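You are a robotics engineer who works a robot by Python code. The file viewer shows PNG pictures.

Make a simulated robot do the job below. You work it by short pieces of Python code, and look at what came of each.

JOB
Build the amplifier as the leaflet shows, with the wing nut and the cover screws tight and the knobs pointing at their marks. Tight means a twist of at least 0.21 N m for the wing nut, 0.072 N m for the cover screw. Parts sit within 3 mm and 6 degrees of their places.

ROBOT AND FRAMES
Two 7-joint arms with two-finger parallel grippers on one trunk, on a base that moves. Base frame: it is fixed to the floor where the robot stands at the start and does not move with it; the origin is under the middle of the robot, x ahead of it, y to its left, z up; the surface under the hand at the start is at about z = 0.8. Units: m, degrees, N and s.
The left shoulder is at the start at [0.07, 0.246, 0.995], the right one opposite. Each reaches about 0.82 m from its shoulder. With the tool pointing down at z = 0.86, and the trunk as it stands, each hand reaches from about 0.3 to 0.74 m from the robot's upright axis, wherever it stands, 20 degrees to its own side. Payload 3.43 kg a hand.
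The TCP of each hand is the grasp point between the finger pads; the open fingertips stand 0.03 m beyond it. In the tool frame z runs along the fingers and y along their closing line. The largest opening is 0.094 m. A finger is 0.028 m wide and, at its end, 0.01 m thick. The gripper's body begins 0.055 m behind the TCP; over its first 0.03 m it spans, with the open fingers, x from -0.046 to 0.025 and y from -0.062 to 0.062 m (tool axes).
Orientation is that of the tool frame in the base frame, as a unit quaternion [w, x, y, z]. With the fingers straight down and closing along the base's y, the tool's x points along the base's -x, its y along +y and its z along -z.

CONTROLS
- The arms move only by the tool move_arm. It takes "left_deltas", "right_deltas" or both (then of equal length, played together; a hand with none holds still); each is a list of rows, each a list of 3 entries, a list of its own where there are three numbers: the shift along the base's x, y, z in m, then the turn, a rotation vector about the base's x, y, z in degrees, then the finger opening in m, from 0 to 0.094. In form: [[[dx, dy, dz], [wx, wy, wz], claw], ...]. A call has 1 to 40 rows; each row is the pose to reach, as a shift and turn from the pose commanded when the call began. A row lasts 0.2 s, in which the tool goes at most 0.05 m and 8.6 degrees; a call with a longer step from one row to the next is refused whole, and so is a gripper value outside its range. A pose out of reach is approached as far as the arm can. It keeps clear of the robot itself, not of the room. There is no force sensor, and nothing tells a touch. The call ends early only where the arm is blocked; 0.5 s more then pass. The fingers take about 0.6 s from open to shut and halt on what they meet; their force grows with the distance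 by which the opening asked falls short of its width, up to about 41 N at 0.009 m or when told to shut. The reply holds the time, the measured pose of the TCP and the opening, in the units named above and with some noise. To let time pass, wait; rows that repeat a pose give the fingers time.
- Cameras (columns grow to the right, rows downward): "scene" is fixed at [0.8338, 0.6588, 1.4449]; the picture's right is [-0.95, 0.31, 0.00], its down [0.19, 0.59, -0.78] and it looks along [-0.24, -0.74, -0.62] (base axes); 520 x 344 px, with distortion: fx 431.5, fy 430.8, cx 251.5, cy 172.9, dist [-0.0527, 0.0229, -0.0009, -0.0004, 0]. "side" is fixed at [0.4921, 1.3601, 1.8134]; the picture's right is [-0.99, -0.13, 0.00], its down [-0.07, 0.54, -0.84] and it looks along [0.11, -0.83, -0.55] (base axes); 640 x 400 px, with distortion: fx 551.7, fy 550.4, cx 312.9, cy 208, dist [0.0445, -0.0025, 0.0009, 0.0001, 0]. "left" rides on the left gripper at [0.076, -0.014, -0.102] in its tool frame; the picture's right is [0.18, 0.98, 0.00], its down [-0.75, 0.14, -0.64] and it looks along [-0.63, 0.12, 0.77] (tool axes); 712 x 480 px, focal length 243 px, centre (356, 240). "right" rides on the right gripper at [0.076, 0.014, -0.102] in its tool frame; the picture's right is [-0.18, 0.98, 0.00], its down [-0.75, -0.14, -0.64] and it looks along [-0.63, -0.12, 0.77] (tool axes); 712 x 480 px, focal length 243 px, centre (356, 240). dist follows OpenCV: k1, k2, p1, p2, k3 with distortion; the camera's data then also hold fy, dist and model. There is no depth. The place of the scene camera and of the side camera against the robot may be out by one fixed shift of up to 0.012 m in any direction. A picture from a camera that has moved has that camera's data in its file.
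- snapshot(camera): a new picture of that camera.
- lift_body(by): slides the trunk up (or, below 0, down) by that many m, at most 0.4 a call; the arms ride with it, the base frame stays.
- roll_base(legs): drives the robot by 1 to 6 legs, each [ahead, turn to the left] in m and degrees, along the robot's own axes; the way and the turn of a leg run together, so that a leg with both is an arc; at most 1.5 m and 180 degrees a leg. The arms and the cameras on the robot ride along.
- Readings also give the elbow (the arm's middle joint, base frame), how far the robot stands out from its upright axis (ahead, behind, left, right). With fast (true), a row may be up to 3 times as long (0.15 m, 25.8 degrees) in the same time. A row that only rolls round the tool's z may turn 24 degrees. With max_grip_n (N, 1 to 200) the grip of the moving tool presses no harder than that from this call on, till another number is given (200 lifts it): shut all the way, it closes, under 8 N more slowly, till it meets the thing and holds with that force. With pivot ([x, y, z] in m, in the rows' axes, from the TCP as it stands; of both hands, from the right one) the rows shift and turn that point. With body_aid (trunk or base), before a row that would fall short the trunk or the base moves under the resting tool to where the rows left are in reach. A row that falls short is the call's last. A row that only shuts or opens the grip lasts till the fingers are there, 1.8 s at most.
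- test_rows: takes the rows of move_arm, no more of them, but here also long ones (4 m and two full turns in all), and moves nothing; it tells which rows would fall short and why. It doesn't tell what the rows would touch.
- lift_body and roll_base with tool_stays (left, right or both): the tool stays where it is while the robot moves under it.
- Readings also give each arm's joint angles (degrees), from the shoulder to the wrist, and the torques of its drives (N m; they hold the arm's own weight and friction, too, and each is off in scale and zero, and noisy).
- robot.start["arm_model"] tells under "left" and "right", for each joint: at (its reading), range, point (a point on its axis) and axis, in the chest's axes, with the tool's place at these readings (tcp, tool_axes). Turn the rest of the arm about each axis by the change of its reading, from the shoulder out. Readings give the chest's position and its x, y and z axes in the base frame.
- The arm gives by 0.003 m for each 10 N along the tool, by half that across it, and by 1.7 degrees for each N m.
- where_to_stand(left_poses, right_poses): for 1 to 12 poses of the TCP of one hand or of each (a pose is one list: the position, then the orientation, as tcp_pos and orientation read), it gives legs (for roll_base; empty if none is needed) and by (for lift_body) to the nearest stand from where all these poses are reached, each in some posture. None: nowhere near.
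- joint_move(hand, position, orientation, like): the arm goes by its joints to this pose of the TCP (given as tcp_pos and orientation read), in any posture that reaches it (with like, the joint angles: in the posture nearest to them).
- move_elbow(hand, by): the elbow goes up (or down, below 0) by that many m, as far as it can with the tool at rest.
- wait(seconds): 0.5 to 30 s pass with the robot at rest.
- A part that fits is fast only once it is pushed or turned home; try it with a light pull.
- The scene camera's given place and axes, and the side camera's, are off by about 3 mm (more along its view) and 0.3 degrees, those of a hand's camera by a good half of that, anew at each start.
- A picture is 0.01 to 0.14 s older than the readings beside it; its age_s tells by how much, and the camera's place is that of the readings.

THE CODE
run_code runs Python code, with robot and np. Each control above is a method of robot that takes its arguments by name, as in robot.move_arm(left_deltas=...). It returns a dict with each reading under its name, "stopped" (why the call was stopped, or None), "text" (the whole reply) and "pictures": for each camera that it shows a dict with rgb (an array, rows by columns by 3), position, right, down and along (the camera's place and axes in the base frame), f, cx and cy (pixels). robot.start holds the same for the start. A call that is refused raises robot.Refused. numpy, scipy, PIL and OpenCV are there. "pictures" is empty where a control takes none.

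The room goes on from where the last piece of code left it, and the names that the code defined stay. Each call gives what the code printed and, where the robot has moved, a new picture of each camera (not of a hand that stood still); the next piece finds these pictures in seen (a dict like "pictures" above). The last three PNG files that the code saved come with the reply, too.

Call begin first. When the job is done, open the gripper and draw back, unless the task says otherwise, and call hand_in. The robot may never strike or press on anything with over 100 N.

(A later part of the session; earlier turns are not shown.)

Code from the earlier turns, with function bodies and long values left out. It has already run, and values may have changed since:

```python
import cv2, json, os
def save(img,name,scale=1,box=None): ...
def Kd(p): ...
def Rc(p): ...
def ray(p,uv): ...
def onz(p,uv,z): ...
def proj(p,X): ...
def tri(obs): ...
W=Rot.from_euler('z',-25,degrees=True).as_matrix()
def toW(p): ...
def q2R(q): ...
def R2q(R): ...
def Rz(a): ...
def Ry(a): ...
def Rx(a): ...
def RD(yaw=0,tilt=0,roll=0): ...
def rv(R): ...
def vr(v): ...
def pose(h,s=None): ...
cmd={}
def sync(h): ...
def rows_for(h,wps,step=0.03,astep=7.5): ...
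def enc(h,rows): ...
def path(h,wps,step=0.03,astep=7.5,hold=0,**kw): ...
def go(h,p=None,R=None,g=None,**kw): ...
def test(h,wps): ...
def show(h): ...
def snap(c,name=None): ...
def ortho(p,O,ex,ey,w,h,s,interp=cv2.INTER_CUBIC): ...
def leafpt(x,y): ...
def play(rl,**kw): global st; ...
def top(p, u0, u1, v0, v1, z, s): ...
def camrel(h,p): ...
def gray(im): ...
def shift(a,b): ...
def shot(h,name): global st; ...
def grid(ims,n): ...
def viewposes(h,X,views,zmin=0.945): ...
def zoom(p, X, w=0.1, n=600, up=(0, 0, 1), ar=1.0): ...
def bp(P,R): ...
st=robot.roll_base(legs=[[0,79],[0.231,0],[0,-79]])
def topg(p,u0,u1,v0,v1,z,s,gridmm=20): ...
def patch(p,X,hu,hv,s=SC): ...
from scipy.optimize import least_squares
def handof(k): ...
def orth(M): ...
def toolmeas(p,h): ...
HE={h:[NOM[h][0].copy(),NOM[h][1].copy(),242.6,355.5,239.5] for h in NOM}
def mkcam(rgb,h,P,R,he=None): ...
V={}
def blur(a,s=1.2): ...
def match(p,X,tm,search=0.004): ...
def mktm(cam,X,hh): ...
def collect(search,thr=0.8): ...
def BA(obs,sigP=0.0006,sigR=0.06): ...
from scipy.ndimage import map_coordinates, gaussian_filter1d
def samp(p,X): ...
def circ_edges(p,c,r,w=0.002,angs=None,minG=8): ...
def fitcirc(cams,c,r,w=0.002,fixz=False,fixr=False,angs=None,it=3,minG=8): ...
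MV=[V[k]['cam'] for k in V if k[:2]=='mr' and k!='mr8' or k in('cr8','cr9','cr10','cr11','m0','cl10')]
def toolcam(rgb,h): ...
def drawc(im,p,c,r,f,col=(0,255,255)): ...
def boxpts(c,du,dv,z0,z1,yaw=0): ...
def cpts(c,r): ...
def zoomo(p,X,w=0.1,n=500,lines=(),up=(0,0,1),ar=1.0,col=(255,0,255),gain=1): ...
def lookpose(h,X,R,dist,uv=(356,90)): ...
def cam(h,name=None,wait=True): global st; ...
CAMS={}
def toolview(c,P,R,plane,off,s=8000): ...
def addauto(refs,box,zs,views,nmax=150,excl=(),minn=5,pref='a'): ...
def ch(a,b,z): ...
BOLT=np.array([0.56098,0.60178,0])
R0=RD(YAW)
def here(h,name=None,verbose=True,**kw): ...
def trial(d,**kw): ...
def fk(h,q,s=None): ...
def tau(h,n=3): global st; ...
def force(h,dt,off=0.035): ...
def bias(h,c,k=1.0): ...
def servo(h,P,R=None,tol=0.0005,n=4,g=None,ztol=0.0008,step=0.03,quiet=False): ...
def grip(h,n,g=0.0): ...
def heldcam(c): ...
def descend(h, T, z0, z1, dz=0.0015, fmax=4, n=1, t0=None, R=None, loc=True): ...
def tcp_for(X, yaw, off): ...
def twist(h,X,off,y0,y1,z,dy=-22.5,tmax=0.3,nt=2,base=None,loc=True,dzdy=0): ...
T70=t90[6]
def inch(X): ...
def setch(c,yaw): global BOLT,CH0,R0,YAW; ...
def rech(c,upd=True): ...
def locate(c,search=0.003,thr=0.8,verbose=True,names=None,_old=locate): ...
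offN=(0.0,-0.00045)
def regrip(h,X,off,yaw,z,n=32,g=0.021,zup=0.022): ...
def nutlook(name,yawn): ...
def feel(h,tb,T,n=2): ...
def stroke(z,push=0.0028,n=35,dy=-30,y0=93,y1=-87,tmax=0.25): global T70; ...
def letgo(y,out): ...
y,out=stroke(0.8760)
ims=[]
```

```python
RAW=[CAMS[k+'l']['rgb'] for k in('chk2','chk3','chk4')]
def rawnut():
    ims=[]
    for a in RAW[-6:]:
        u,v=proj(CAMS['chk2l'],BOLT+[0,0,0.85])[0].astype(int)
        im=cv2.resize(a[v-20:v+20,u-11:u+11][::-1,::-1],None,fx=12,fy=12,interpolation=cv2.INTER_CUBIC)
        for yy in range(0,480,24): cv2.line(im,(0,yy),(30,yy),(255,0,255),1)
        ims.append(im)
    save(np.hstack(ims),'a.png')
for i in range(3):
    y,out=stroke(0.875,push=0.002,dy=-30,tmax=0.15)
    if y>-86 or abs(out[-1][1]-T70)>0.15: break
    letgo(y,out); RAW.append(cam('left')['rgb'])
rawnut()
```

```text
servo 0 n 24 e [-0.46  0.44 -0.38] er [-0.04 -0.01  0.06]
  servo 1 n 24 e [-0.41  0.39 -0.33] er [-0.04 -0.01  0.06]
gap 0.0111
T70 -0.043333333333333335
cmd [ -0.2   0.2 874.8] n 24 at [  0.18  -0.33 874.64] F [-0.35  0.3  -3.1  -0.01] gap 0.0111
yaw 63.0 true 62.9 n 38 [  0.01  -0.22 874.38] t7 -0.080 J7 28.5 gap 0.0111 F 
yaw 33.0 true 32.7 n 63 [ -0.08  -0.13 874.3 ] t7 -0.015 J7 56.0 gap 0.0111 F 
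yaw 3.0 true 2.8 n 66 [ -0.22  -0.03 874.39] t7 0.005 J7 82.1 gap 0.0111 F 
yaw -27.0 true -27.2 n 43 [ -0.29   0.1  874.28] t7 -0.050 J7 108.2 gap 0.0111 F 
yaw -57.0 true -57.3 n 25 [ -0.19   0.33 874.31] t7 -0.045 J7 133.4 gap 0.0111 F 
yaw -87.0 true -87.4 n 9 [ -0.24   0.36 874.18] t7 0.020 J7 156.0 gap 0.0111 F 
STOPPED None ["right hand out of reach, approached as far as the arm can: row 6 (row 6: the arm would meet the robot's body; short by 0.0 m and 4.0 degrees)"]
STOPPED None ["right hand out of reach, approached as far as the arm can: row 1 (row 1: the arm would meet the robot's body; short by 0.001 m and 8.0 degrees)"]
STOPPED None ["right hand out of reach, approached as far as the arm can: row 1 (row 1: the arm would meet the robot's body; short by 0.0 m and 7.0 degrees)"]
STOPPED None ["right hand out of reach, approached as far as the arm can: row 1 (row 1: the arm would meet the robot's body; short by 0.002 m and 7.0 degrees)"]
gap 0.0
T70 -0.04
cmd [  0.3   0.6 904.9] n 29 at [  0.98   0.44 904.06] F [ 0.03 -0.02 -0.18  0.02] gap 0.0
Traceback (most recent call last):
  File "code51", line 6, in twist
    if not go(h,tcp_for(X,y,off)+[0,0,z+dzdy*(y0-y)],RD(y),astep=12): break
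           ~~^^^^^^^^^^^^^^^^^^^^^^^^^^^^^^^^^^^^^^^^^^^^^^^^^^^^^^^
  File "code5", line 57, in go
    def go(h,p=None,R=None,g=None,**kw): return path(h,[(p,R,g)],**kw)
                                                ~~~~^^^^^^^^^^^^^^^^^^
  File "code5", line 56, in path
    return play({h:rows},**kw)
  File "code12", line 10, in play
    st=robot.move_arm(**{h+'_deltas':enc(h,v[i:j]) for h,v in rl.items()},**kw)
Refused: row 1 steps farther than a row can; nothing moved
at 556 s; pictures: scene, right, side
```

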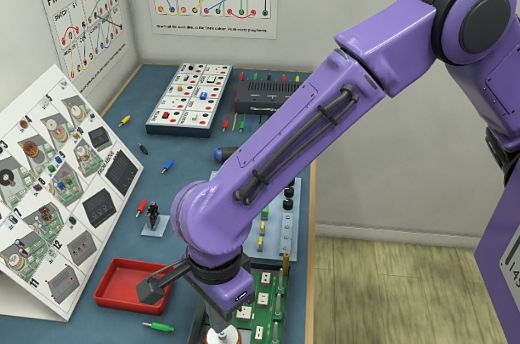

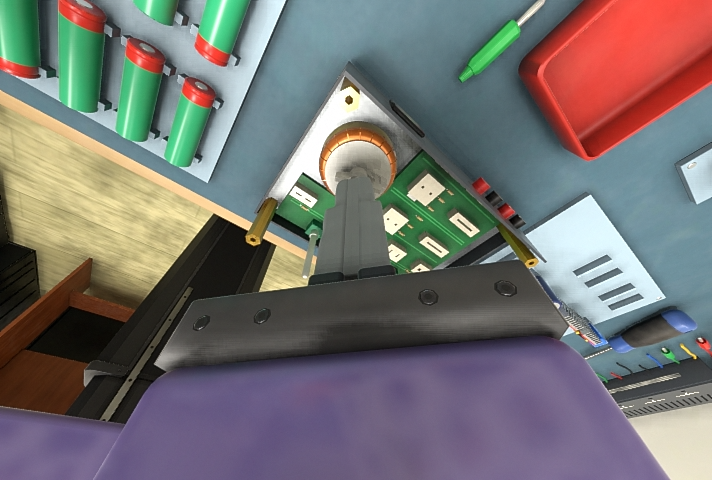

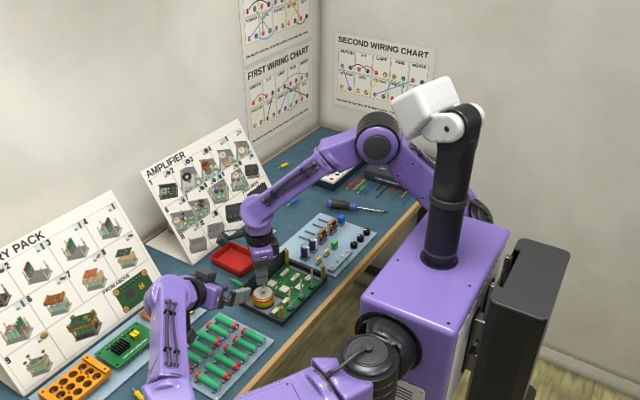

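```python
_play=play
class Stop(Exception): pass
def play(rl,soft=False,**kw):
    ok=_play(rl,**kw)
    if not ok and not soft: raise Stop()
    return ok
def yawof(R): return float(np.degrees(np.arctan2(-R[1,0],-R[0,0])))
sync('right'); print(yawof(cmd['right'][1]),st['right_joint angles'],W.T@np.array(st['right_elbow']))
path('right',[(BOLT+[0,0,0.92],RD(-80),0.021),(None,RD(0),None)],astep=8)
show('right'); print(W.T@np.array(st['right_elbow']))
def stroke(z,push=0.002,n=35,dy=-30,y0=93,y1=-87,tmax=0.25):
    global T70
    path('right',[(None,RD(0),0.021),(tcp_for(BOLT,y0,offN)+[0,0,z+0.03],RD(y0),0.021)],astep=8.5)
    tb=regrip('right',BOLT,offN,y0,z,n=n); T70=tb[6]; print('T70',T70)
    c,F=feel('right',tb,tcp_for(BOLT,y0,offN),1)
    y,out=twist('right',BOLT,offN,y0,y1,z-push,dy=dy,nt=1,tmax=tmax)
    return y,out
for i in range(2):
    y,out=stroke(0.875,push=0.002,dy=-30,tmax=0.15)
    if y>-86 or abs(out[-1][1]-T70)>0.15: break
    letgo(y,out); RAW.append(cam('left')['rgb'])
rawnut()
```

```text
-131.57043244460232 [142.4, -15.1, 19.8, 92.0, 14.4, -56.3, 172.8] [0.3243 0.4842 1.2982]
right t 560.0 p [0.5621 0.6006 0.9196] err mm [ 0.1 -1.1 -0.4] rot err [ 0.02 -0.11 -0.07] gap 0.021 q [130.7, 8.7, 42.5, 92.6, -24.4, -68.7, 72.5] tau [13.54, 2.88, 6.05, -5.19, -0.12, 0.1, -0.03]
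[0.3656 0.3763 1.2675]
  servo 0 n 25 e [-0.9   0.54 -0.25] er [-0.    0.26 -0.06]
  servo 1 n 22 e [-0.92 -0.53 -0.23] er [ 0.09 -0.27 -0.09]
  servo 2 n 24 e [ 0.02 -0.44  0.2 ] er [ 0.03 -0.21 -0.1 ]
gap 0.0115
T70 -0.02
cmd [  0.   -0.2 875.1] n 23 at [  0.07  -0.14 875.45] F [-0.3  -0.16  0.65  0.04] gap 0.0115
yaw 63.0 true 63.1 n 41 [ -0.05  -0.13 875.32] t7 0.000 J7 20.3 gap 0.0115 F 
yaw 33.0 true 32.9 n 64 [ -0.12  -0.11 875.27] t7 -0.090 J7 45.9 gap 0.0115 F 
yaw 3.0 true 3.0 n 65 [ -0.16  -0.03 875.29] t7 -0.025 J7 71.1 gap 0.0115 F 
yaw -27.0 true -27.0 n 49 [ -0.17  -0.06 875.21] t7 -0.025 J7 94.6 gap 0.0115 F 
yaw -57.0 true -57.1 n 22 [  0.05   0.12 875.52] t7 0.020 J7 117.1 gap 0.0115 F 
yaw -87.0 true -86.9 n 7 [  0.05   0.39 875.53] t7 -0.075 J7 139.4 gap 0.0115 F 
  servo 0 n 25 e [-0.3   0.73 -0.71] er [-0.08  0.13  0.17]
  servo 1 n 23 e [-0.31  0.71 -0.49] er [-0.1   0.09  0.13]
  servo 2 n 20 e [-0.07 -0.18  0.55] er [-0.2   0.07 -0.31]
gap 0.0111
T70 -0.05000000000000001
cmd [ -0.   -0.1 875.3] n 24 at [  0.09  -0.22 875.15] F [ 1.96  0.34 -2.   -0.03] gap 0.0111
yaw 63.0 true 62.9 n 40 [  0.    -0.25 875.05] t7 0.000 J7 21.9 gap 0.0111 F 
yaw 33.0 true 32.7 n 61 [ -0.15  -0.18 875.  ] t7 -0.025 J7 47.5 gap 0.0111 F 
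yaw 3.0 true 2.6 n 67 [ -0.26   0.03 874.99] t7 0.005 J7 73.3 gap 0.0111 F 
yaw -27.0 true -27.2 n 49 [ -0.09   0.11 874.91] t7 -0.050 J7 96.8 gap 0.0111 F 
yaw -57.0 true -57.4 n 23 [  0.04   0.27 875.13] t7 -0.010 J7 120.2 gap 0.0111 F 
yaw -87.0 true -87.4 n 10 [  0.11   0.31 874.89] t7 0.030 J7 142.6 gap 0.0111 F
at 617 s; pictures: scene, right, side, a.png
```

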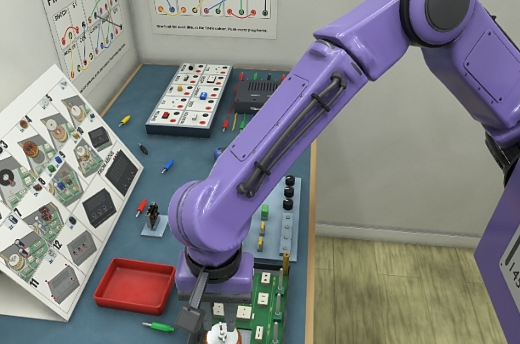

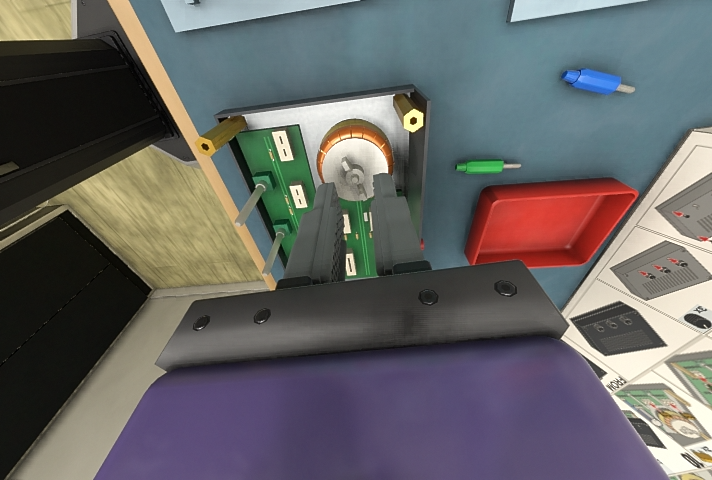

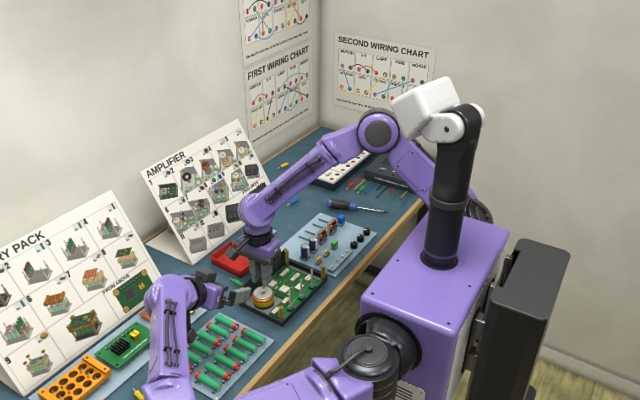

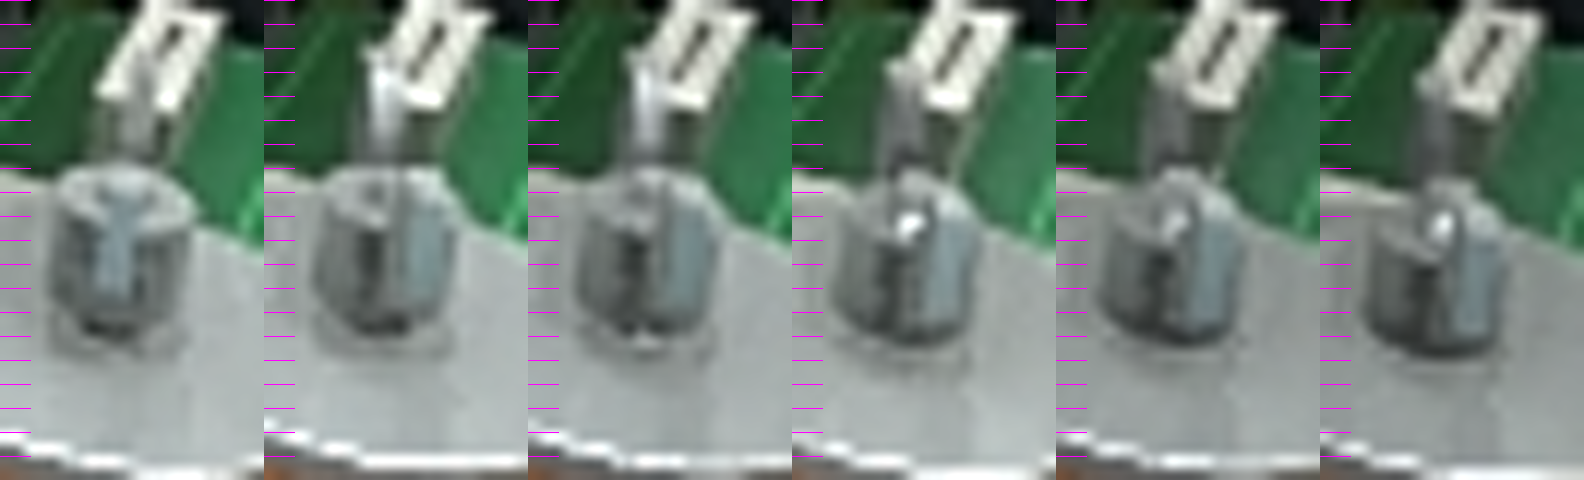

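```python
y,out=stroke(0.8745,push=0.002,dy=-10,tmax=0.15,n=38)
print(y)
```

```text
servo 0 n 23 e [ 0.27 -0.39  1.48] er [ 0.21 -0.07  0.22]
  servo 1 n 22 e [ 0.42 -0.26 -0.62] er [ 0.13 -0.05 -0.3 ]
  servo 2 n 24 e [-0.16 -0.13 -0.07] er [ 0.12 -0.07 -0.3 ]
gap 0.0112
T70 -0.043333333333333335
cmd [ -0.1  -0.1 874.5] n 25 at [  0.11  -0.05 874.47] F [-0.2  -0.29  0.1   0.  ] gap 0.0112
Traceback (most recent call last):
  File "code5", line 57, in go
    def go(h,p=None,R=None,g=None,**kw): return path(h,[(p,R,g)],**kw)
                                                ~~~~^^^^^^^^^^^^^^^^^^
  File "code5", line 56, in path
    return play({h:rows},**kw)
  File "code63", line 5, in play
    ok=_play(rl,**kw)
  File "code12", line 10, in play
    st=robot.move_arm(**{h+'_deltas':enc(h,v[i:j]) for h,v in rl.items()},**kw)
Refused: row 1 steps farther than a row can; nothing moved
at 632 s; pictures: scene, right, side
```

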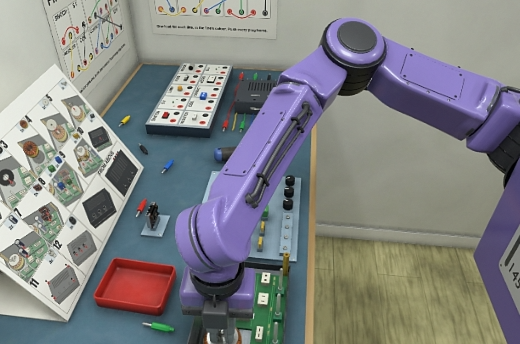

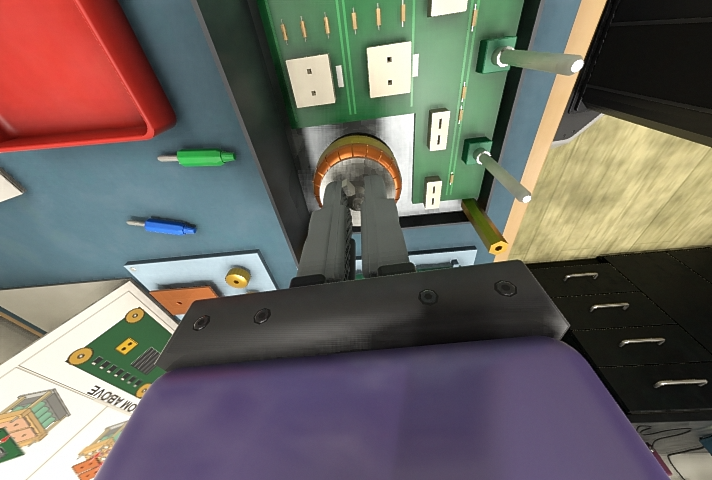

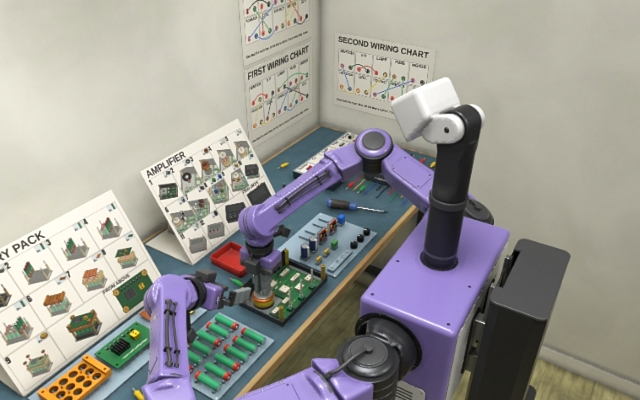

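```python
def twist(h,X,off,y0,y1,z,dy=-22.5,tmax=0.3,nt=2,base=None,loc=True,dzdy=0):
    y=y0; out=[]
    while (y-y1)*dy<-1e-6:
        y=y+dy if (y+dy-y1)*dy<=0 else y1
        go(h,tcp_for(X,y,off)+[0,0,z+dzdy*(y0-y)],RD(y),astep=8.2)
        ta=st[h+'_joint torques'][6]
        tt=tau(h,nt); c=here(h,verbose=False) if loc else cam(h)
        t7=(tt[6]*nt+st[h+'_joint torques'][6]+ta)/(nt+2)
        print('yaw %.1f true %.1f'%(y,yawof(c['Rt'])),'n',c.get('n'),np.round((c['P']-tcp_for(X,y,off))*1000,2),'dt7 %.3f (first %.2f)'%(t7-T70,ta-T70),'J7',st[h+'_joint angles'][6],'gap',c['gap'])
        out.append((y,t7,c))
        if abs(t7-T70)>tmax: break
    return y,out
y,out=twist('right',BOLT,offN,93,-87,0.8725,dy=-8,nt=1,tmax=0.15)
```

```text
yaw 85.0 true 84.9 n 24 [ -0.07  -0.04 874.47] dt7 0.033 (first 0.06) J7 3.8 gap 0.0112
yaw 77.0 true 77.1 n 26 [ -0.    -0.07 874.4 ] dt7 0.040 (first 0.05) J7 10.5 gap 0.0112
yaw 69.0 true 69.0 n 30 [  0.01  -0.06 874.24] dt7 0.010 (first 0.04) J7 18.2 gap 0.0112
yaw 61.0 true 61.0 n 42 [  0.03   0.01 874.24] dt7 0.037 (first 0.06) J7 24.9 gap 0.0112
yaw 53.0 true 53.0 n 47 [ -0.03  -0.   874.27] dt7 0.037 (first 0.02) J7 31.5 gap 0.0112
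yaw 45.0 true 44.9 n 55 [ -0.08   0.01 874.28] dt7 0.017 (first -0.01) J7 39.1 gap 0.0112
yaw 37.0 true 36.9 n 57 [ -0.09  -0.05 874.22] dt7 0.050 (first 0.05) J7 45.7 gap 0.0112
yaw 29.0 true 28.9 n 62 [ -0.16   0.02 874.23] dt7 -0.020 (first 0.05) J7 52.3 gap 0.0112
yaw 21.0 true 21.3 n 66 [ -0.15   0.04 874.22] dt7 0.010 (first 0.03) J7 59.3 gap 0.0112
yaw 13.0 true 13.1 n 68 [ -0.22   0.21 874.26] dt7 0.050 (first 0.05) J7 65.9 gap 0.0112
yaw 5.0 true 4.8 n 64 [ -0.23   0.13 874.26] dt7 -0.010 (first 0.00) J7 72.4 gap 0.0112
yaw -3.0 true -2.7 n 61 [ -0.23   0.09 874.21] dt7 0.060 (first 0.07) J7 79.3 gap 0.0112
yaw -11.0 true -10.8 n 59 [ -0.25   0.19 874.22] dt7 0.070 (first 0.07) J7 85.6 gap 0.0112
yaw -19.0 true -19.1 n 56 [ -0.27   0.14 874.13] dt7 0.070 (first 0.13) J7 91.9 gap 0.0112
yaw -27.0 true -26.9 n 48 [ -0.2   -0.01 874.05] dt7 0.057 (first 0.11) J7 98.6 gap 0.0112
yaw -35.0 true -35.1 n 45 [ -0.31   0.13 874.14] dt7 0.080 (first 0.08) J7 104.7 gap 0.0112
yaw -43.0 true -43.0 n 37 [ -0.2    0.1  873.97] dt7 0.047 (first 0.11) J7 110.6 gap 0.0112
yaw -51.0 true -51.0 n 31 [ -0.25   0.14 873.9 ] dt7 0.053 (first 0.08) J7 117.6 gap 0.0112
yaw -59.0 true -59.0 n 23 [ -0.29   0.29 874.2 ] dt7 0.033 (first 0.08) J7 123.3 gap 0.0112
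yaw -67.0 true -67.0 n 18 [ -0.35   0.27 874.28] dt7 0.097 (first 0.14) J7 129.0 gap 0.0112
yaw -75.0 true -74.8 n 13 [ -0.21   0.28 874.2 ] dt7 0.057 (first 0.06) J7 135.9 gap 0.0112
yaw -83.0 true -82.8 n 8 [ -0.08   0.21 873.88] dt7 0.097 (first 0.14) J7 141.5 gap 0.0112
yaw -87.0 true -86.7 n 9 [ -0.02   0.29 873.77] dt7 0.093 (first 0.11) J7 144.2 gap 0.0112
at 670 s; pictures: scene, right, side
```

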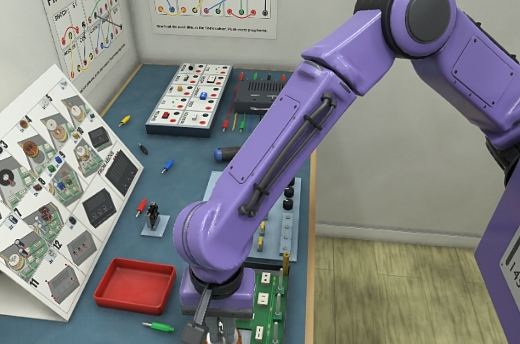

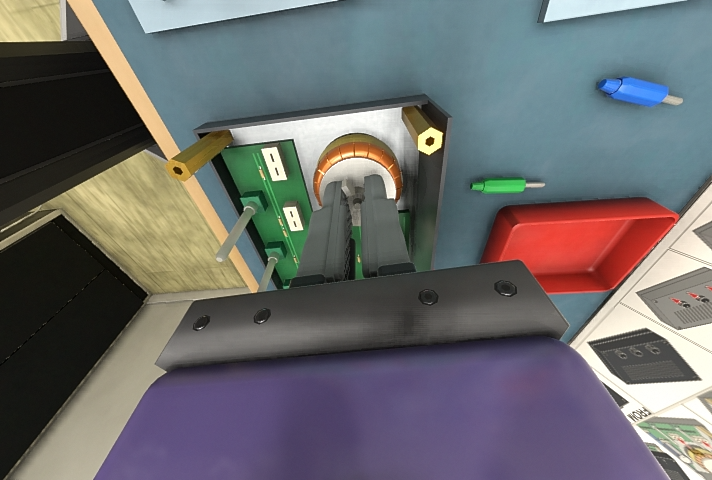

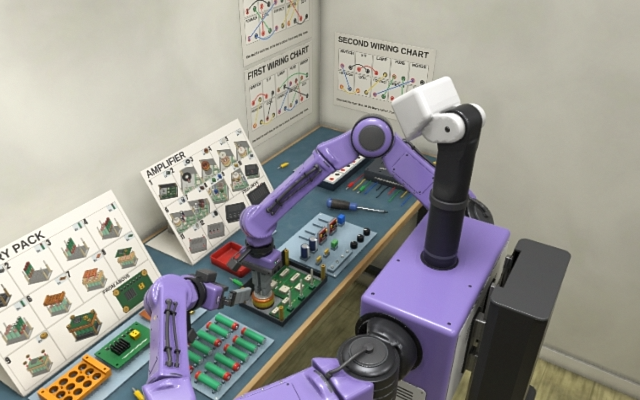

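```python
letgo(y,out); RAW.append(cam('left')['rgb'])
y,out=stroke(0.874,push=0.002,dy=-8,tmax=0.25,n=40)
print(y)
rawnut()
```

```text
servo 0 n 23 e [ 0.71  0.05 -0.28] er [-0.11  0.15  0.04]
  servo 1 n 24 e [-0.4   0.03 -0.63] er [-0.02 -0.34  0.08]
  servo 2 n 22 e [-0.06  0.21  0.51] er [-0.18  0.14  0.07]
gap 0.0114
T70 -0.03666666666666667
cmd [ -0.    0.1 874.3] n 22 at [  0.09   0.22 874.57] F [-1.2  -1.05  1.1  -0.03] gap 0.0114
yaw 85.0 true 85.1 n 21 [  0.1    0.16 874.4 ] dt7 0.113 (first 0.15) J7 4.1 gap 0.0114
yaw 77.0 true 77.1 n 25 [  0.01   0.09 874.5 ] dt7 0.100 (first 0.12) J7 11.6 gap 0.0114
yaw 69.0 true 69.1 n 30 [  0.17   0.17 874.27] dt7 0.140 (first 0.16) J7 18.6 gap 0.0114
yaw 61.0 true 61.0 n 42 [  0.17   0.11 874.29] dt7 0.103 (first 0.19) J7 26.2 gap 0.0114
yaw 53.0 true 53.0 n 47 [  0.05   0.16 874.34] dt7 0.140 (first 0.21) J7 33.0 gap 0.0114
yaw 45.0 true 45.2 n 53 [  0.02   0.08 874.3 ] dt7 0.123 (first 0.18) J7 39.6 gap 0.0114
yaw 37.0 true 37.0 n 57 [  0.04   0.08 874.31] dt7 0.153 (first 0.18) J7 47.0 gap 0.0114
yaw 29.0 true 29.1 n 59 [  0.03   0.09 874.3 ] dt7 0.067 (first 0.23) J7 53.6 gap 0.0114
yaw 21.0 true 21.2 n 62 [  0.01   0.06 874.33] dt7 0.100 (first 0.25) J7 60.6 gap 0.0114
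yaw 13.0 true 13.1 n 67 [ -0.16   0.16 874.35] dt7 0.173 (first 0.26) J7 67.3 gap 0.0114
yaw 5.0 true 5.0 n 60 [ -0.1    0.15 874.33] dt7 0.173 (first 0.31) J7 74.6 gap 0.0114
yaw -3.0 true -2.7 n 60 [ -0.07   0.22 874.31] dt7 0.147 (first 0.22) J7 80.8 gap 0.0114
yaw -11.0 true -10.9 n 58 [ -0.06   0.15 874.33] dt7 0.163 (first 0.28) J7 87.2 gap 0.0114
yaw -19.0 true -19.0 n 52 [ -0.15   0.07 874.3 ] dt7 0.193 (first 0.27) J7 94.4 gap 0.0114
yaw -27.0 true -26.7 n 45 [  0.02  -0.05 874.22] dt7 0.190 (first 0.32) J7 100.3 gap 0.0114
yaw -35.0 true -35.0 n 43 [ -0.04  -0.02 874.39] dt7 0.177 (first 0.32) J7 106.6 gap 0.0114
yaw -43.0 true -43.0 n 39 [  0.05  -0.07 874.25] dt7 0.203 (first 0.36) J7 113.5 gap 0.0114
yaw -51.0 true -51.0 n 32 [  0.08  -0.04 874.12] dt7 0.227 (first 0.35) J7 119.4 gap 0.0114
yaw -59.0 true -58.8 n 23 [ -0.08   0.08 874.53] dt7 0.207 (first 0.35) J7 126.0 gap 0.0114
yaw -67.0 true -66.9 n 18 [ -0.06   0.09 874.52] dt7 0.277 (first 0.43) J7 131.8 gap 0.0113
-67
at 721 s; pictures: scene, right, side, a.png
```

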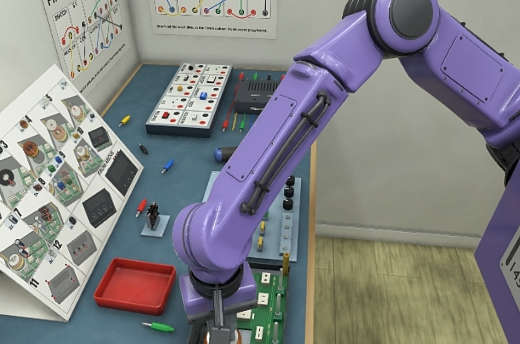

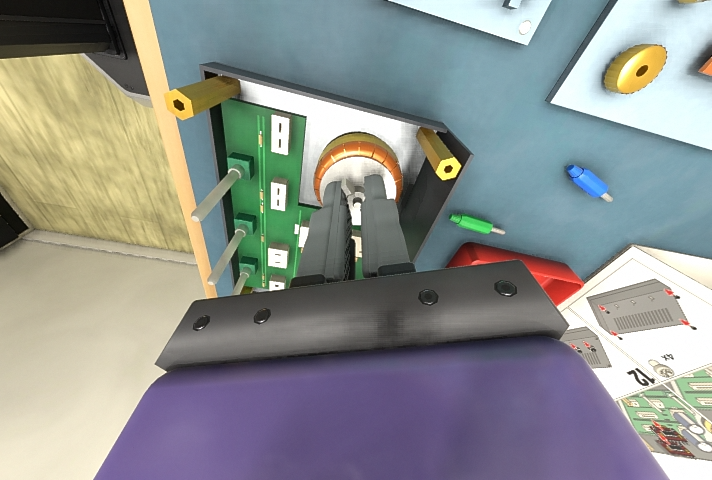

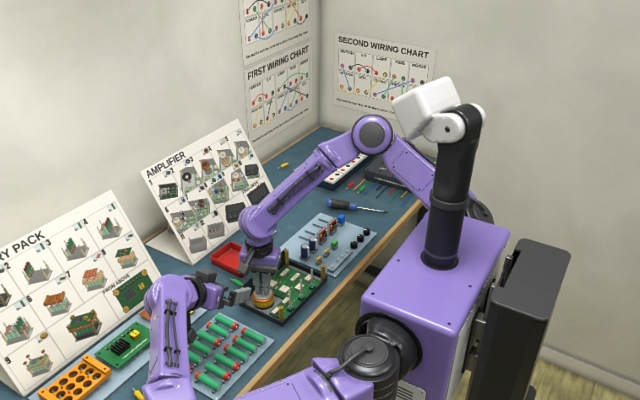

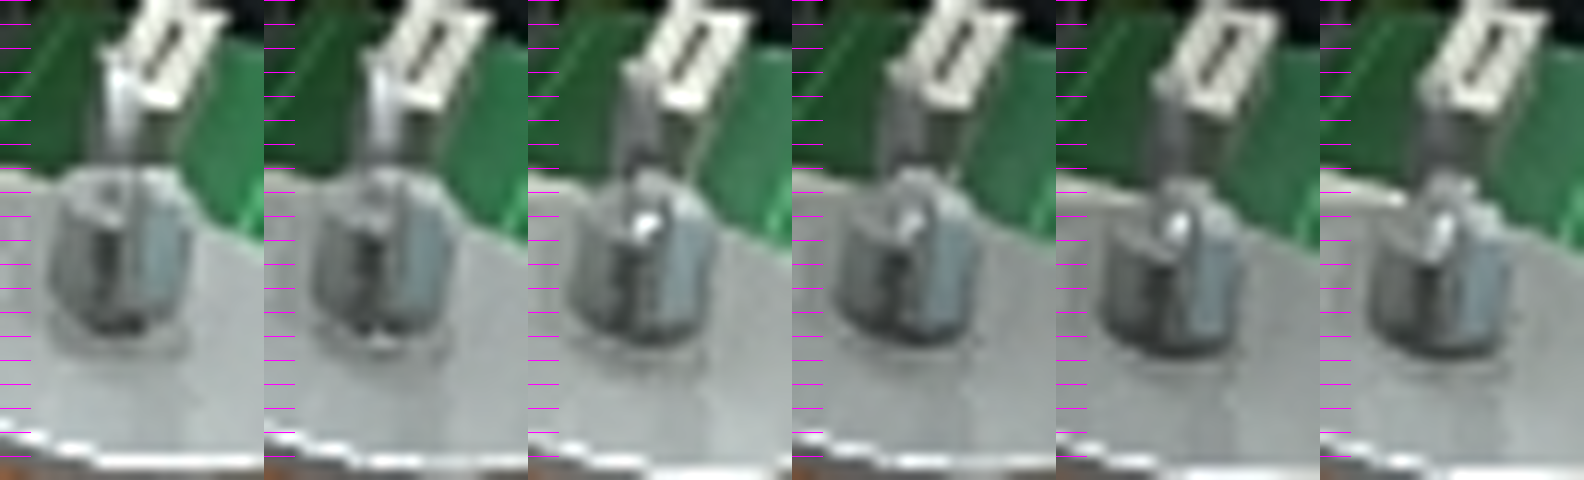

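```python
y,out=twist('right',BOLT,offN,-67,-79,0.872,dy=-6,nt=1,tmax=0.45)
letgo(y,out)
go('right',[0.555,0.58,0.94],R0,0.06,astep=8)
c=rech(cam('right','chk5')); CAMS['chk5']=c; cl=here('left','chk5l')
print(fitcirc([c,cl],BOLT+[0,0,0.8493],0.0065,w=0.0015),fitcirc([c,cl],BOLT+[0,0,0.8413],0.024))
L=cpts(BOLT+[0,0,0.8493],0.0065)+cpts(BOLT+[0,0,0.8413],0.0065)
save(np.hstack([zoomo(c,BOLT+[0,0,0.84],0.09,750,L),zoomo(cl,BOLT+[0,0,0.84],0.09,750,L,gain=1.2)]),'a.png')
```

```text
yaw -73.0 true -72.7 n 14 [  0.03   0.26 874.51] dt7 0.257 (first 0.42) J7 136.0 gap 0.0113
yaw -79.0 true -78.9 n 12 [ -0.08   0.14 874.5 ] dt7 0.260 (first 0.41) J7 140.5 gap 0.0113
chassis moved [-0.16  0.3   0.  ] yaw 0.07 n 62 19
locate n 20 / 27 med 0.36 corr [-0.35 -0.01  0.36 -0.4   0.1   0.04] sd [0.2  0.37 0.25]
(array([561.42, 602.2 , 849.88,   6.71]), 49, 82) (array([561.95, 602.38, 840.61,  24.09]), 98, 119)
at 730 s; pictures: scene, right, side, a.png
```

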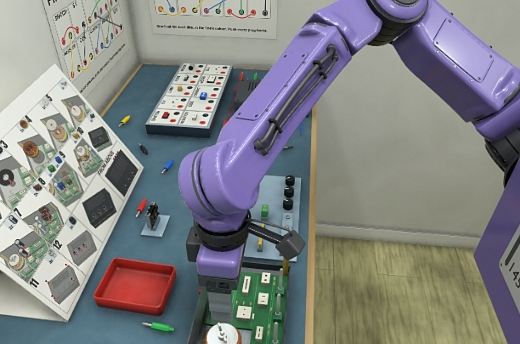

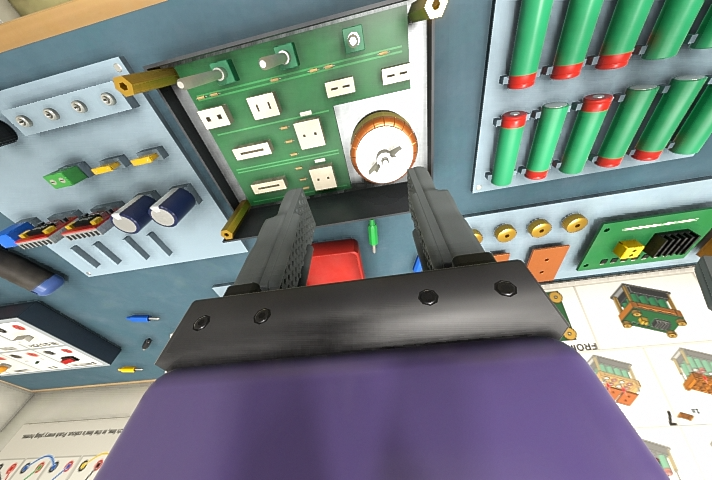

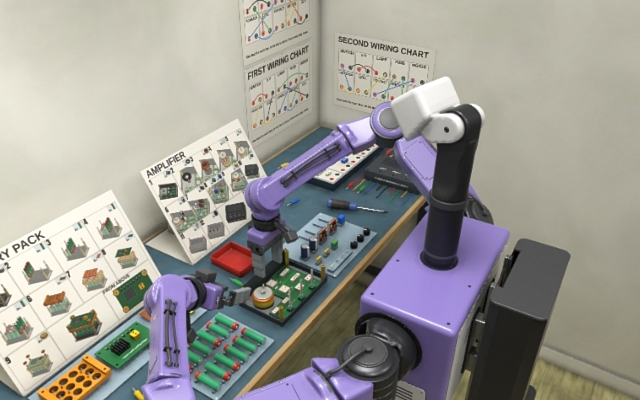

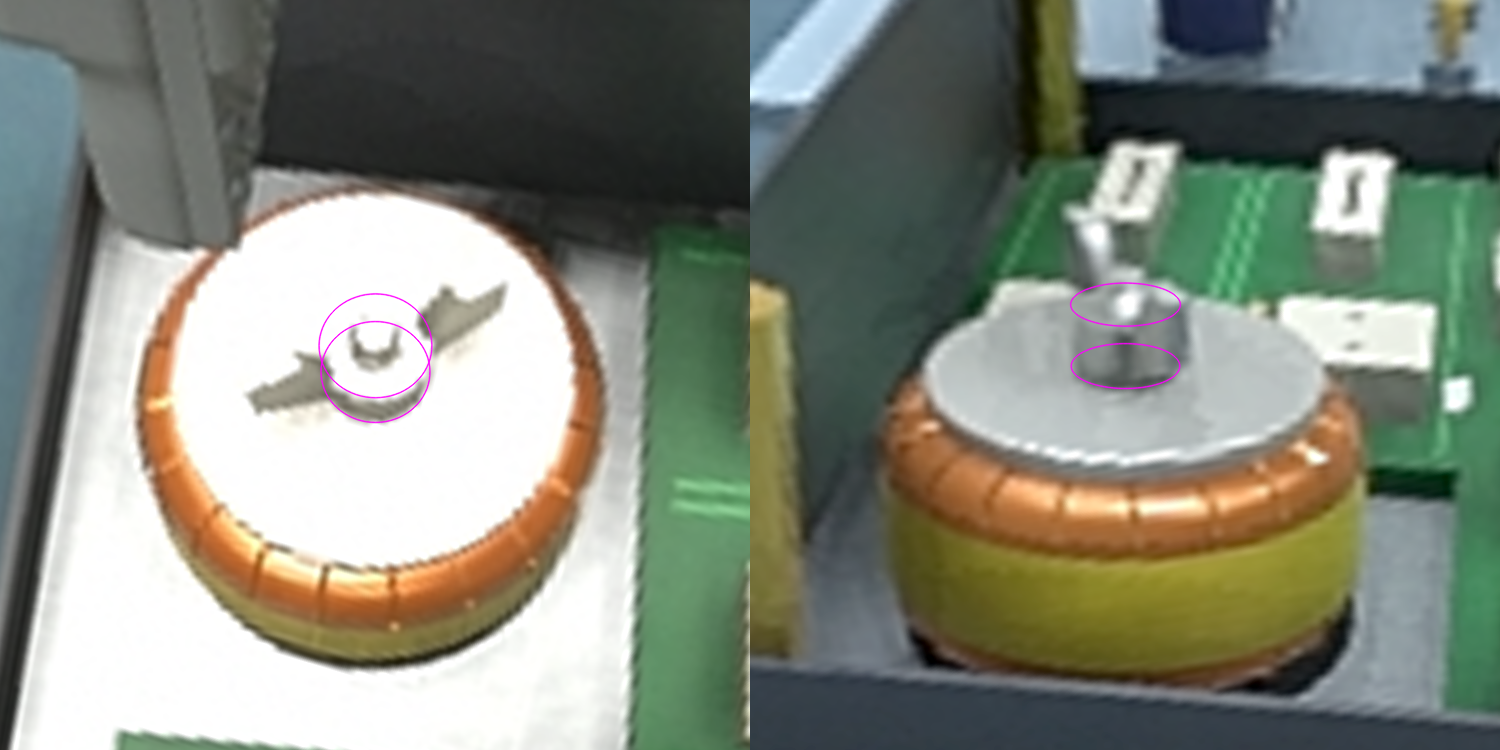

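```python
def line_edges(p,A,B,nrm,w=0.0015,n=10,minG=8):
    ts=np.linspace(0.12,0.88,n); rr=np.linspace(-w,w,31)
    X=(np.array(A)+ts[:,None]*(np.array(B)-A))[:,None,:]+rr[None,:,None]*np.array(nrm); I=samp(p,X); out=[]
    for a in range(n):
        if np.isnan(I[a]).any(): continue
        g=np.linalg.norm(gaussian_filter1d(I[a],0.00035/(rr[1]-rr[0]),axis=0,order=1,mode='nearest'),axis=1)/((rr[1]-rr[0])*1000)
        k=g.argmax()
        if 1<k<29 and g[k]>minG:
            dk=0.5*(g[k-1]-g[k+1])/(g[k-1]-2*g[k]+g[k+1]); out.append(X[a,15]+np.array(nrm)*(rr[k]+dk*(rr[1]-rr[0])))
    return np.array(out).reshape(-1,3)
def fitrect(cams,c,du,dv,yaw,w=0.0015,fix=(),sides=(0,1,2,3),it=3,minG=8,n=10):
    x=np.array([*(np.array(c)*1000),du*1000,dv*1000,yaw],float); x0=x.copy(); names=['u','v','z','du','dv','yaw']
    NS=[(1,0),(-1,0),(0,1),(0,-1)]
    for _ in range(it):
        O=[];Dd=[];Sd=[]
        Rm=Rz(x[5]); cc=x[:3]/1000
        for p in cams:
            for s in sides:
                a,b=NS[s]; mid=np.array([a*x[3],b*x[4],0])/2000; t=np.array([b*x[3],a*x[4],0])/2000
                E=line_edges(p,cc+Rm@(mid-t),cc+Rm@(mid+t),Rm@np.array([a,b,0.]),w,n=n,minG=minG); O+=[p['position']]*len(E); Dd+=list(E-p['position']); Sd+=[NS[s]]*len(E)
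        O=np.array(O)*1000;Dd=np.array(Dd);Sd=np.array(Sd)
        def f(y):
            Q=(O+Dd*((y[2]-O[:,2])/Dd[:,2])[:,None]-y[:3])@Rz(y[5])
            e=(Q[:,:2]*Sd).sum(1)-np.abs(Sd)@y[3:5]/2
            return np.concatenate([e,(y-x0)*np.array([30 if k in fix else 0.02 for k in names])])
        s=least_squares(f,x,loss='cauchy',f_scale=0.15); x=s.x; w=max(0.0009,w*0.7)
    return np.round(x,2),int((abs(s.fun[:-6])<0.3).sum()),len(O)
print('rel',fitrect(MV,[0.5698,0.1835,0.8381],0.015,0.020,-0.6))
print('ter',fitrect(MV,[0.5246,0.3011,0.8324],0.012,0.021,-0.6))
print('fu1',fitrect(MV,[0.5257,0.3868,0.8273],0.005,0.019,-0.6))
print('fu2',fitrect(MV,[0.5254,0.3449,0.8273],0.005,0.019,-0.6))
print('cap',fitcirc(MV,[0.57114,0.34656,0.8513],0.012,w=0.001))
print('holders',fitrect(MV,[0.5257,0.3868,0.8154],0.010,0.022,-0.6),fitrect(MV,[0.5254,0.3449,0.8154],0.010,0.022,-0.6))
print('mod1',fitrect(MV,[0.5735,0.2945,0.8513],0.011,0.040,-0.6,w=0.002))
print('mod2',fitrect(MV,[0.573,0.2365,0.8513],0.011,0.040,-0.6,w=0.002))
save(grid([zoomo(V[k]['cam'],[0.571,0.294,0.835],0.07,500) for k in('mr1','cr10','cl10','mr3','mr6','cr9')],3),'a.png')
save(grid([zoomo(V[k]['cam'],[0.525,0.325,0.82],0.08,500) for k in('mr1','cr10','cl10','mr3','mr6','cr9')],3),'b.png')
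```

```text
rel (array([569.75, 184.16, 838.63,  15.18,  20.4 ,  -0.88]), 358, 480)
ter (array([524.41, 301.15, 832.47,  12.63,  20.65,  -0.59]), 385, 560)
fu1 (array([525.54, 387.17, 827.51,   4.92,  19.  ,  -0.53]), 442, 480)
fu2 (array([525.02, 345.14, 827.68,   4.97,  18.99,  -0.48]), 501, 541)
cap (array([571.65, 346.49, 851.38,  11.92]), 392, 785)
holders (array([525.71, 386.94, 815.33,  10.15,  22.16,   0.01]), 303, 443) (array([525.18, 345.13, 815.17,   9.91,  22.18,  -0.59]), 315, 508)
mod1 (array([573.33, 294.49, 851.41,   8.24,  40.19,  -0.72]), 426, 535)
mod2 (array([572.67, 236.51, 851.51,   8.24,  40.16,  -0.56]), 409, 521)
at 730 s; pictures: a.png, b.png
```

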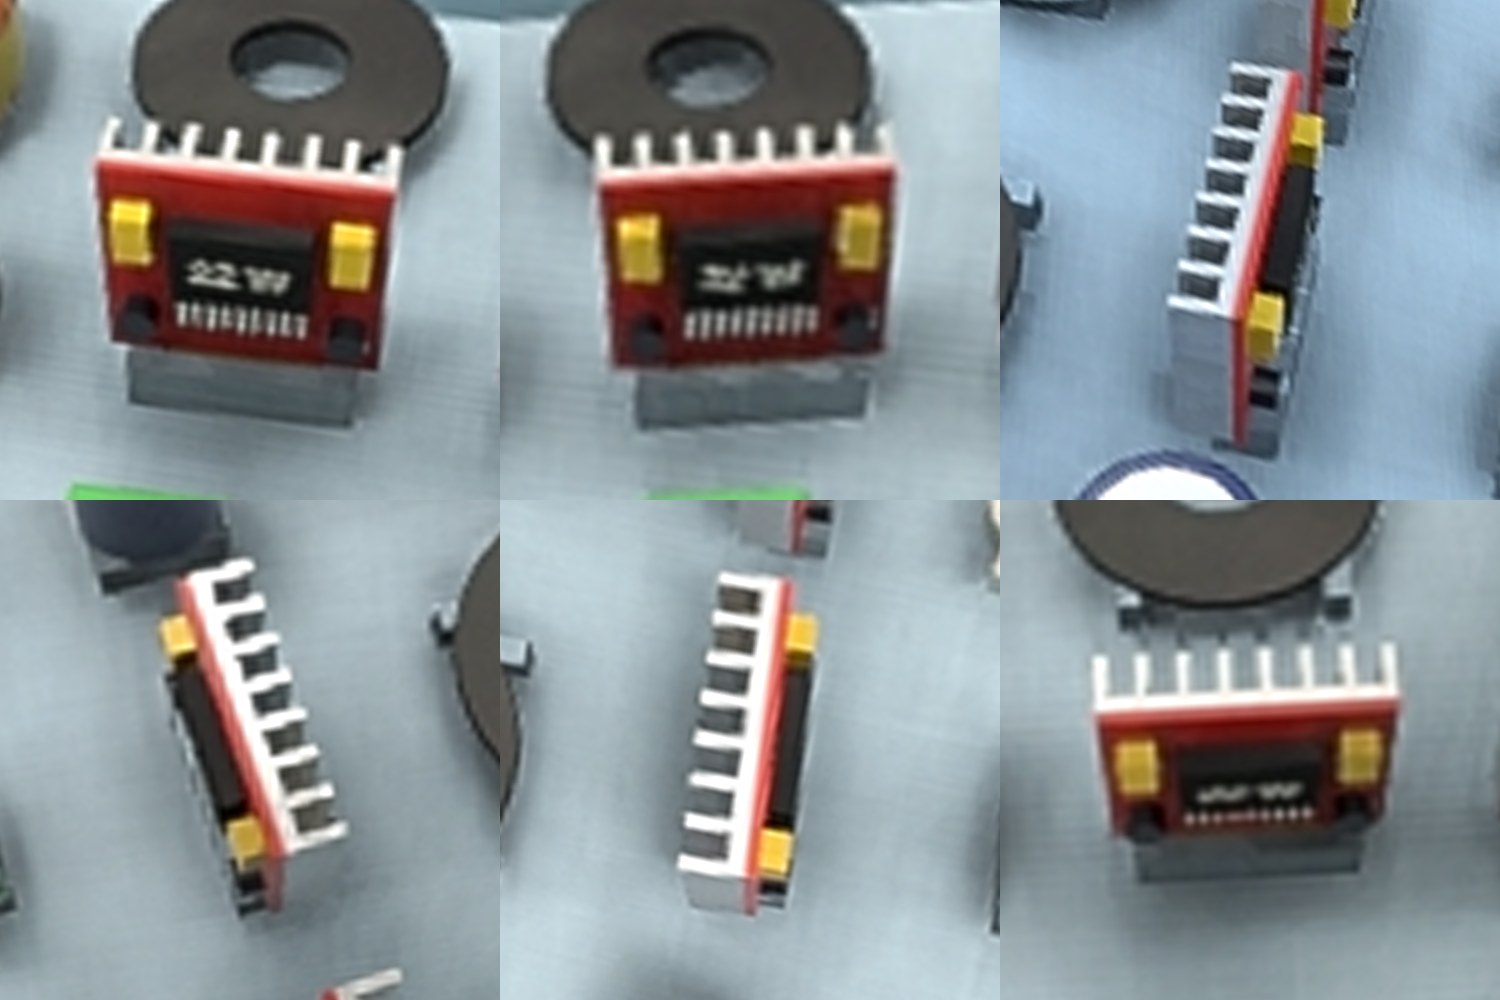

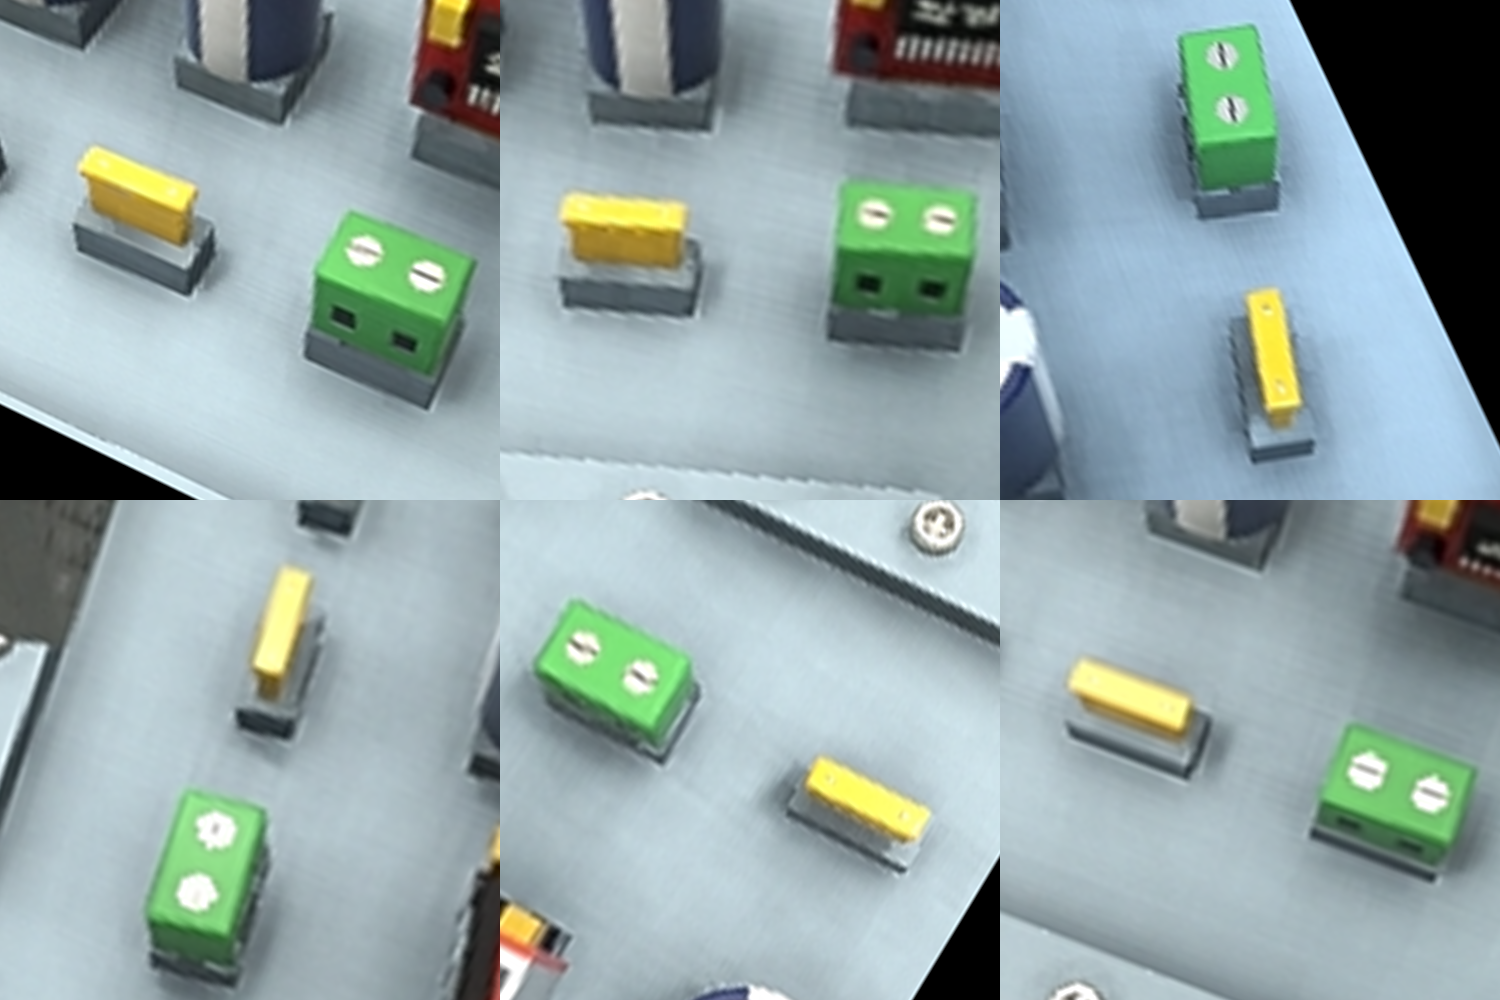

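```python
MYAW=-0.6
def pick(X,zt,yaw,gopen,n,zsafe=0.94,lift=0.02):
    X=np.array([X[0],X[1],0.]); R=RD(yaw); P=cmd['right'][0]
    path('right',[([P[0],P[1],max(P[2],zsafe)],None,None),(X+[0,0,zsafe],R,gopen)],step=0.04)
    c=servo('right',X+[0,0,zt+0.035],R,n=2,quiet=True,tol=0.0008,ztol=0.0015)
    c=servo('right',X+[0,0,zt],R,n=3,step=0.012,tol=0.0008)
    tb=tau('right',2)
    grip('right',n); cg=here('right',verbose=False); print('gripped at',np.round((cg['P']-X)*1000,2),'n',cg['n'],'F',np.round(force('right',tau('right',1)-tb),2))
    go('right',cmd['right'][0]+[0,0,0.004],step=0.002); print('lift F',np.round(force('right',tau('right',1)-tb),2))
    go('right',cmd['right'][0]+[0,0,lift],step=0.006)
    c=cam('right'); print('gap',c['gap'])
    return cg,c
cg,c=pick([0.57162,0.3886],0.863,MYAW,0.033,30)
hc=heldcam(c); zt=0.85135-cg['P'][2]
print(fitcirc([hc],[0,0,zt],0.010,fixz=True),fitcirc([hc],[0,0,zt],0.010,fixr=True))
R=RD(-75,58); P=lookpose('left',ch(20,0,835),R,0.29,(356,100)); print(P,P+R@HE['left'][0]); OBS3=(P,R,None)
path('left',[OBS3])
S_=ch(42,0,0)
path('right',[([0.57162,0.3886,0.94],None,None),(S_+[0,0,0.94],R0,None)],step=0.035)
c=servo('right',S_+[0,0,0.895],R0,n=2,step=0.015); cl=here('left')
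X=c['P']+[0,0,zt]
L=cpts(X,0.012)+cpts(X-[0,0,0.036],0.012)
save(np.hstack([zoomo(c,X-[0,0,0.02],0.09,750,L),zoomo(cl,X-[0,0,0.03],0.1,750,L)]),'a.png')
```

```text
servo 0 n 14 e [-0.04 -0.3   0.52] er [ 0.1   0.05 -0.02]
gap 0.0237
gripped at [  0.11  -0.27 863.46] n 15 F [-0.15  0.12  0.62 -0.02]
lift F [ 0.21  0.07 -0.35 -0.01]
gap 0.0237
(array([  0.06,  -0.37, -12.11,   9.86]), 48, 58) (array([  1.09,  -0.55, -13.67,  10.  ]), 48, 58)
[0.5235 0.681  0.9549] [0.4779 0.7987 0.9448]
  servo 0 n 63 e [-1.08  0.58 -0.77] er [0.12 0.06 0.29]
  servo 1 n 61 e [-0.88 -0.37 -1.02] er [ 0.12  0.05 -0.22]
locate n 27 / 41 med 0.49 corr [ 0.28 -0.1   0.24 -0.52 -0.05  0.1 ] sd [0.14 0.27 0.19]
at 748 s; pictures: scene, right, left, side, a.png
```

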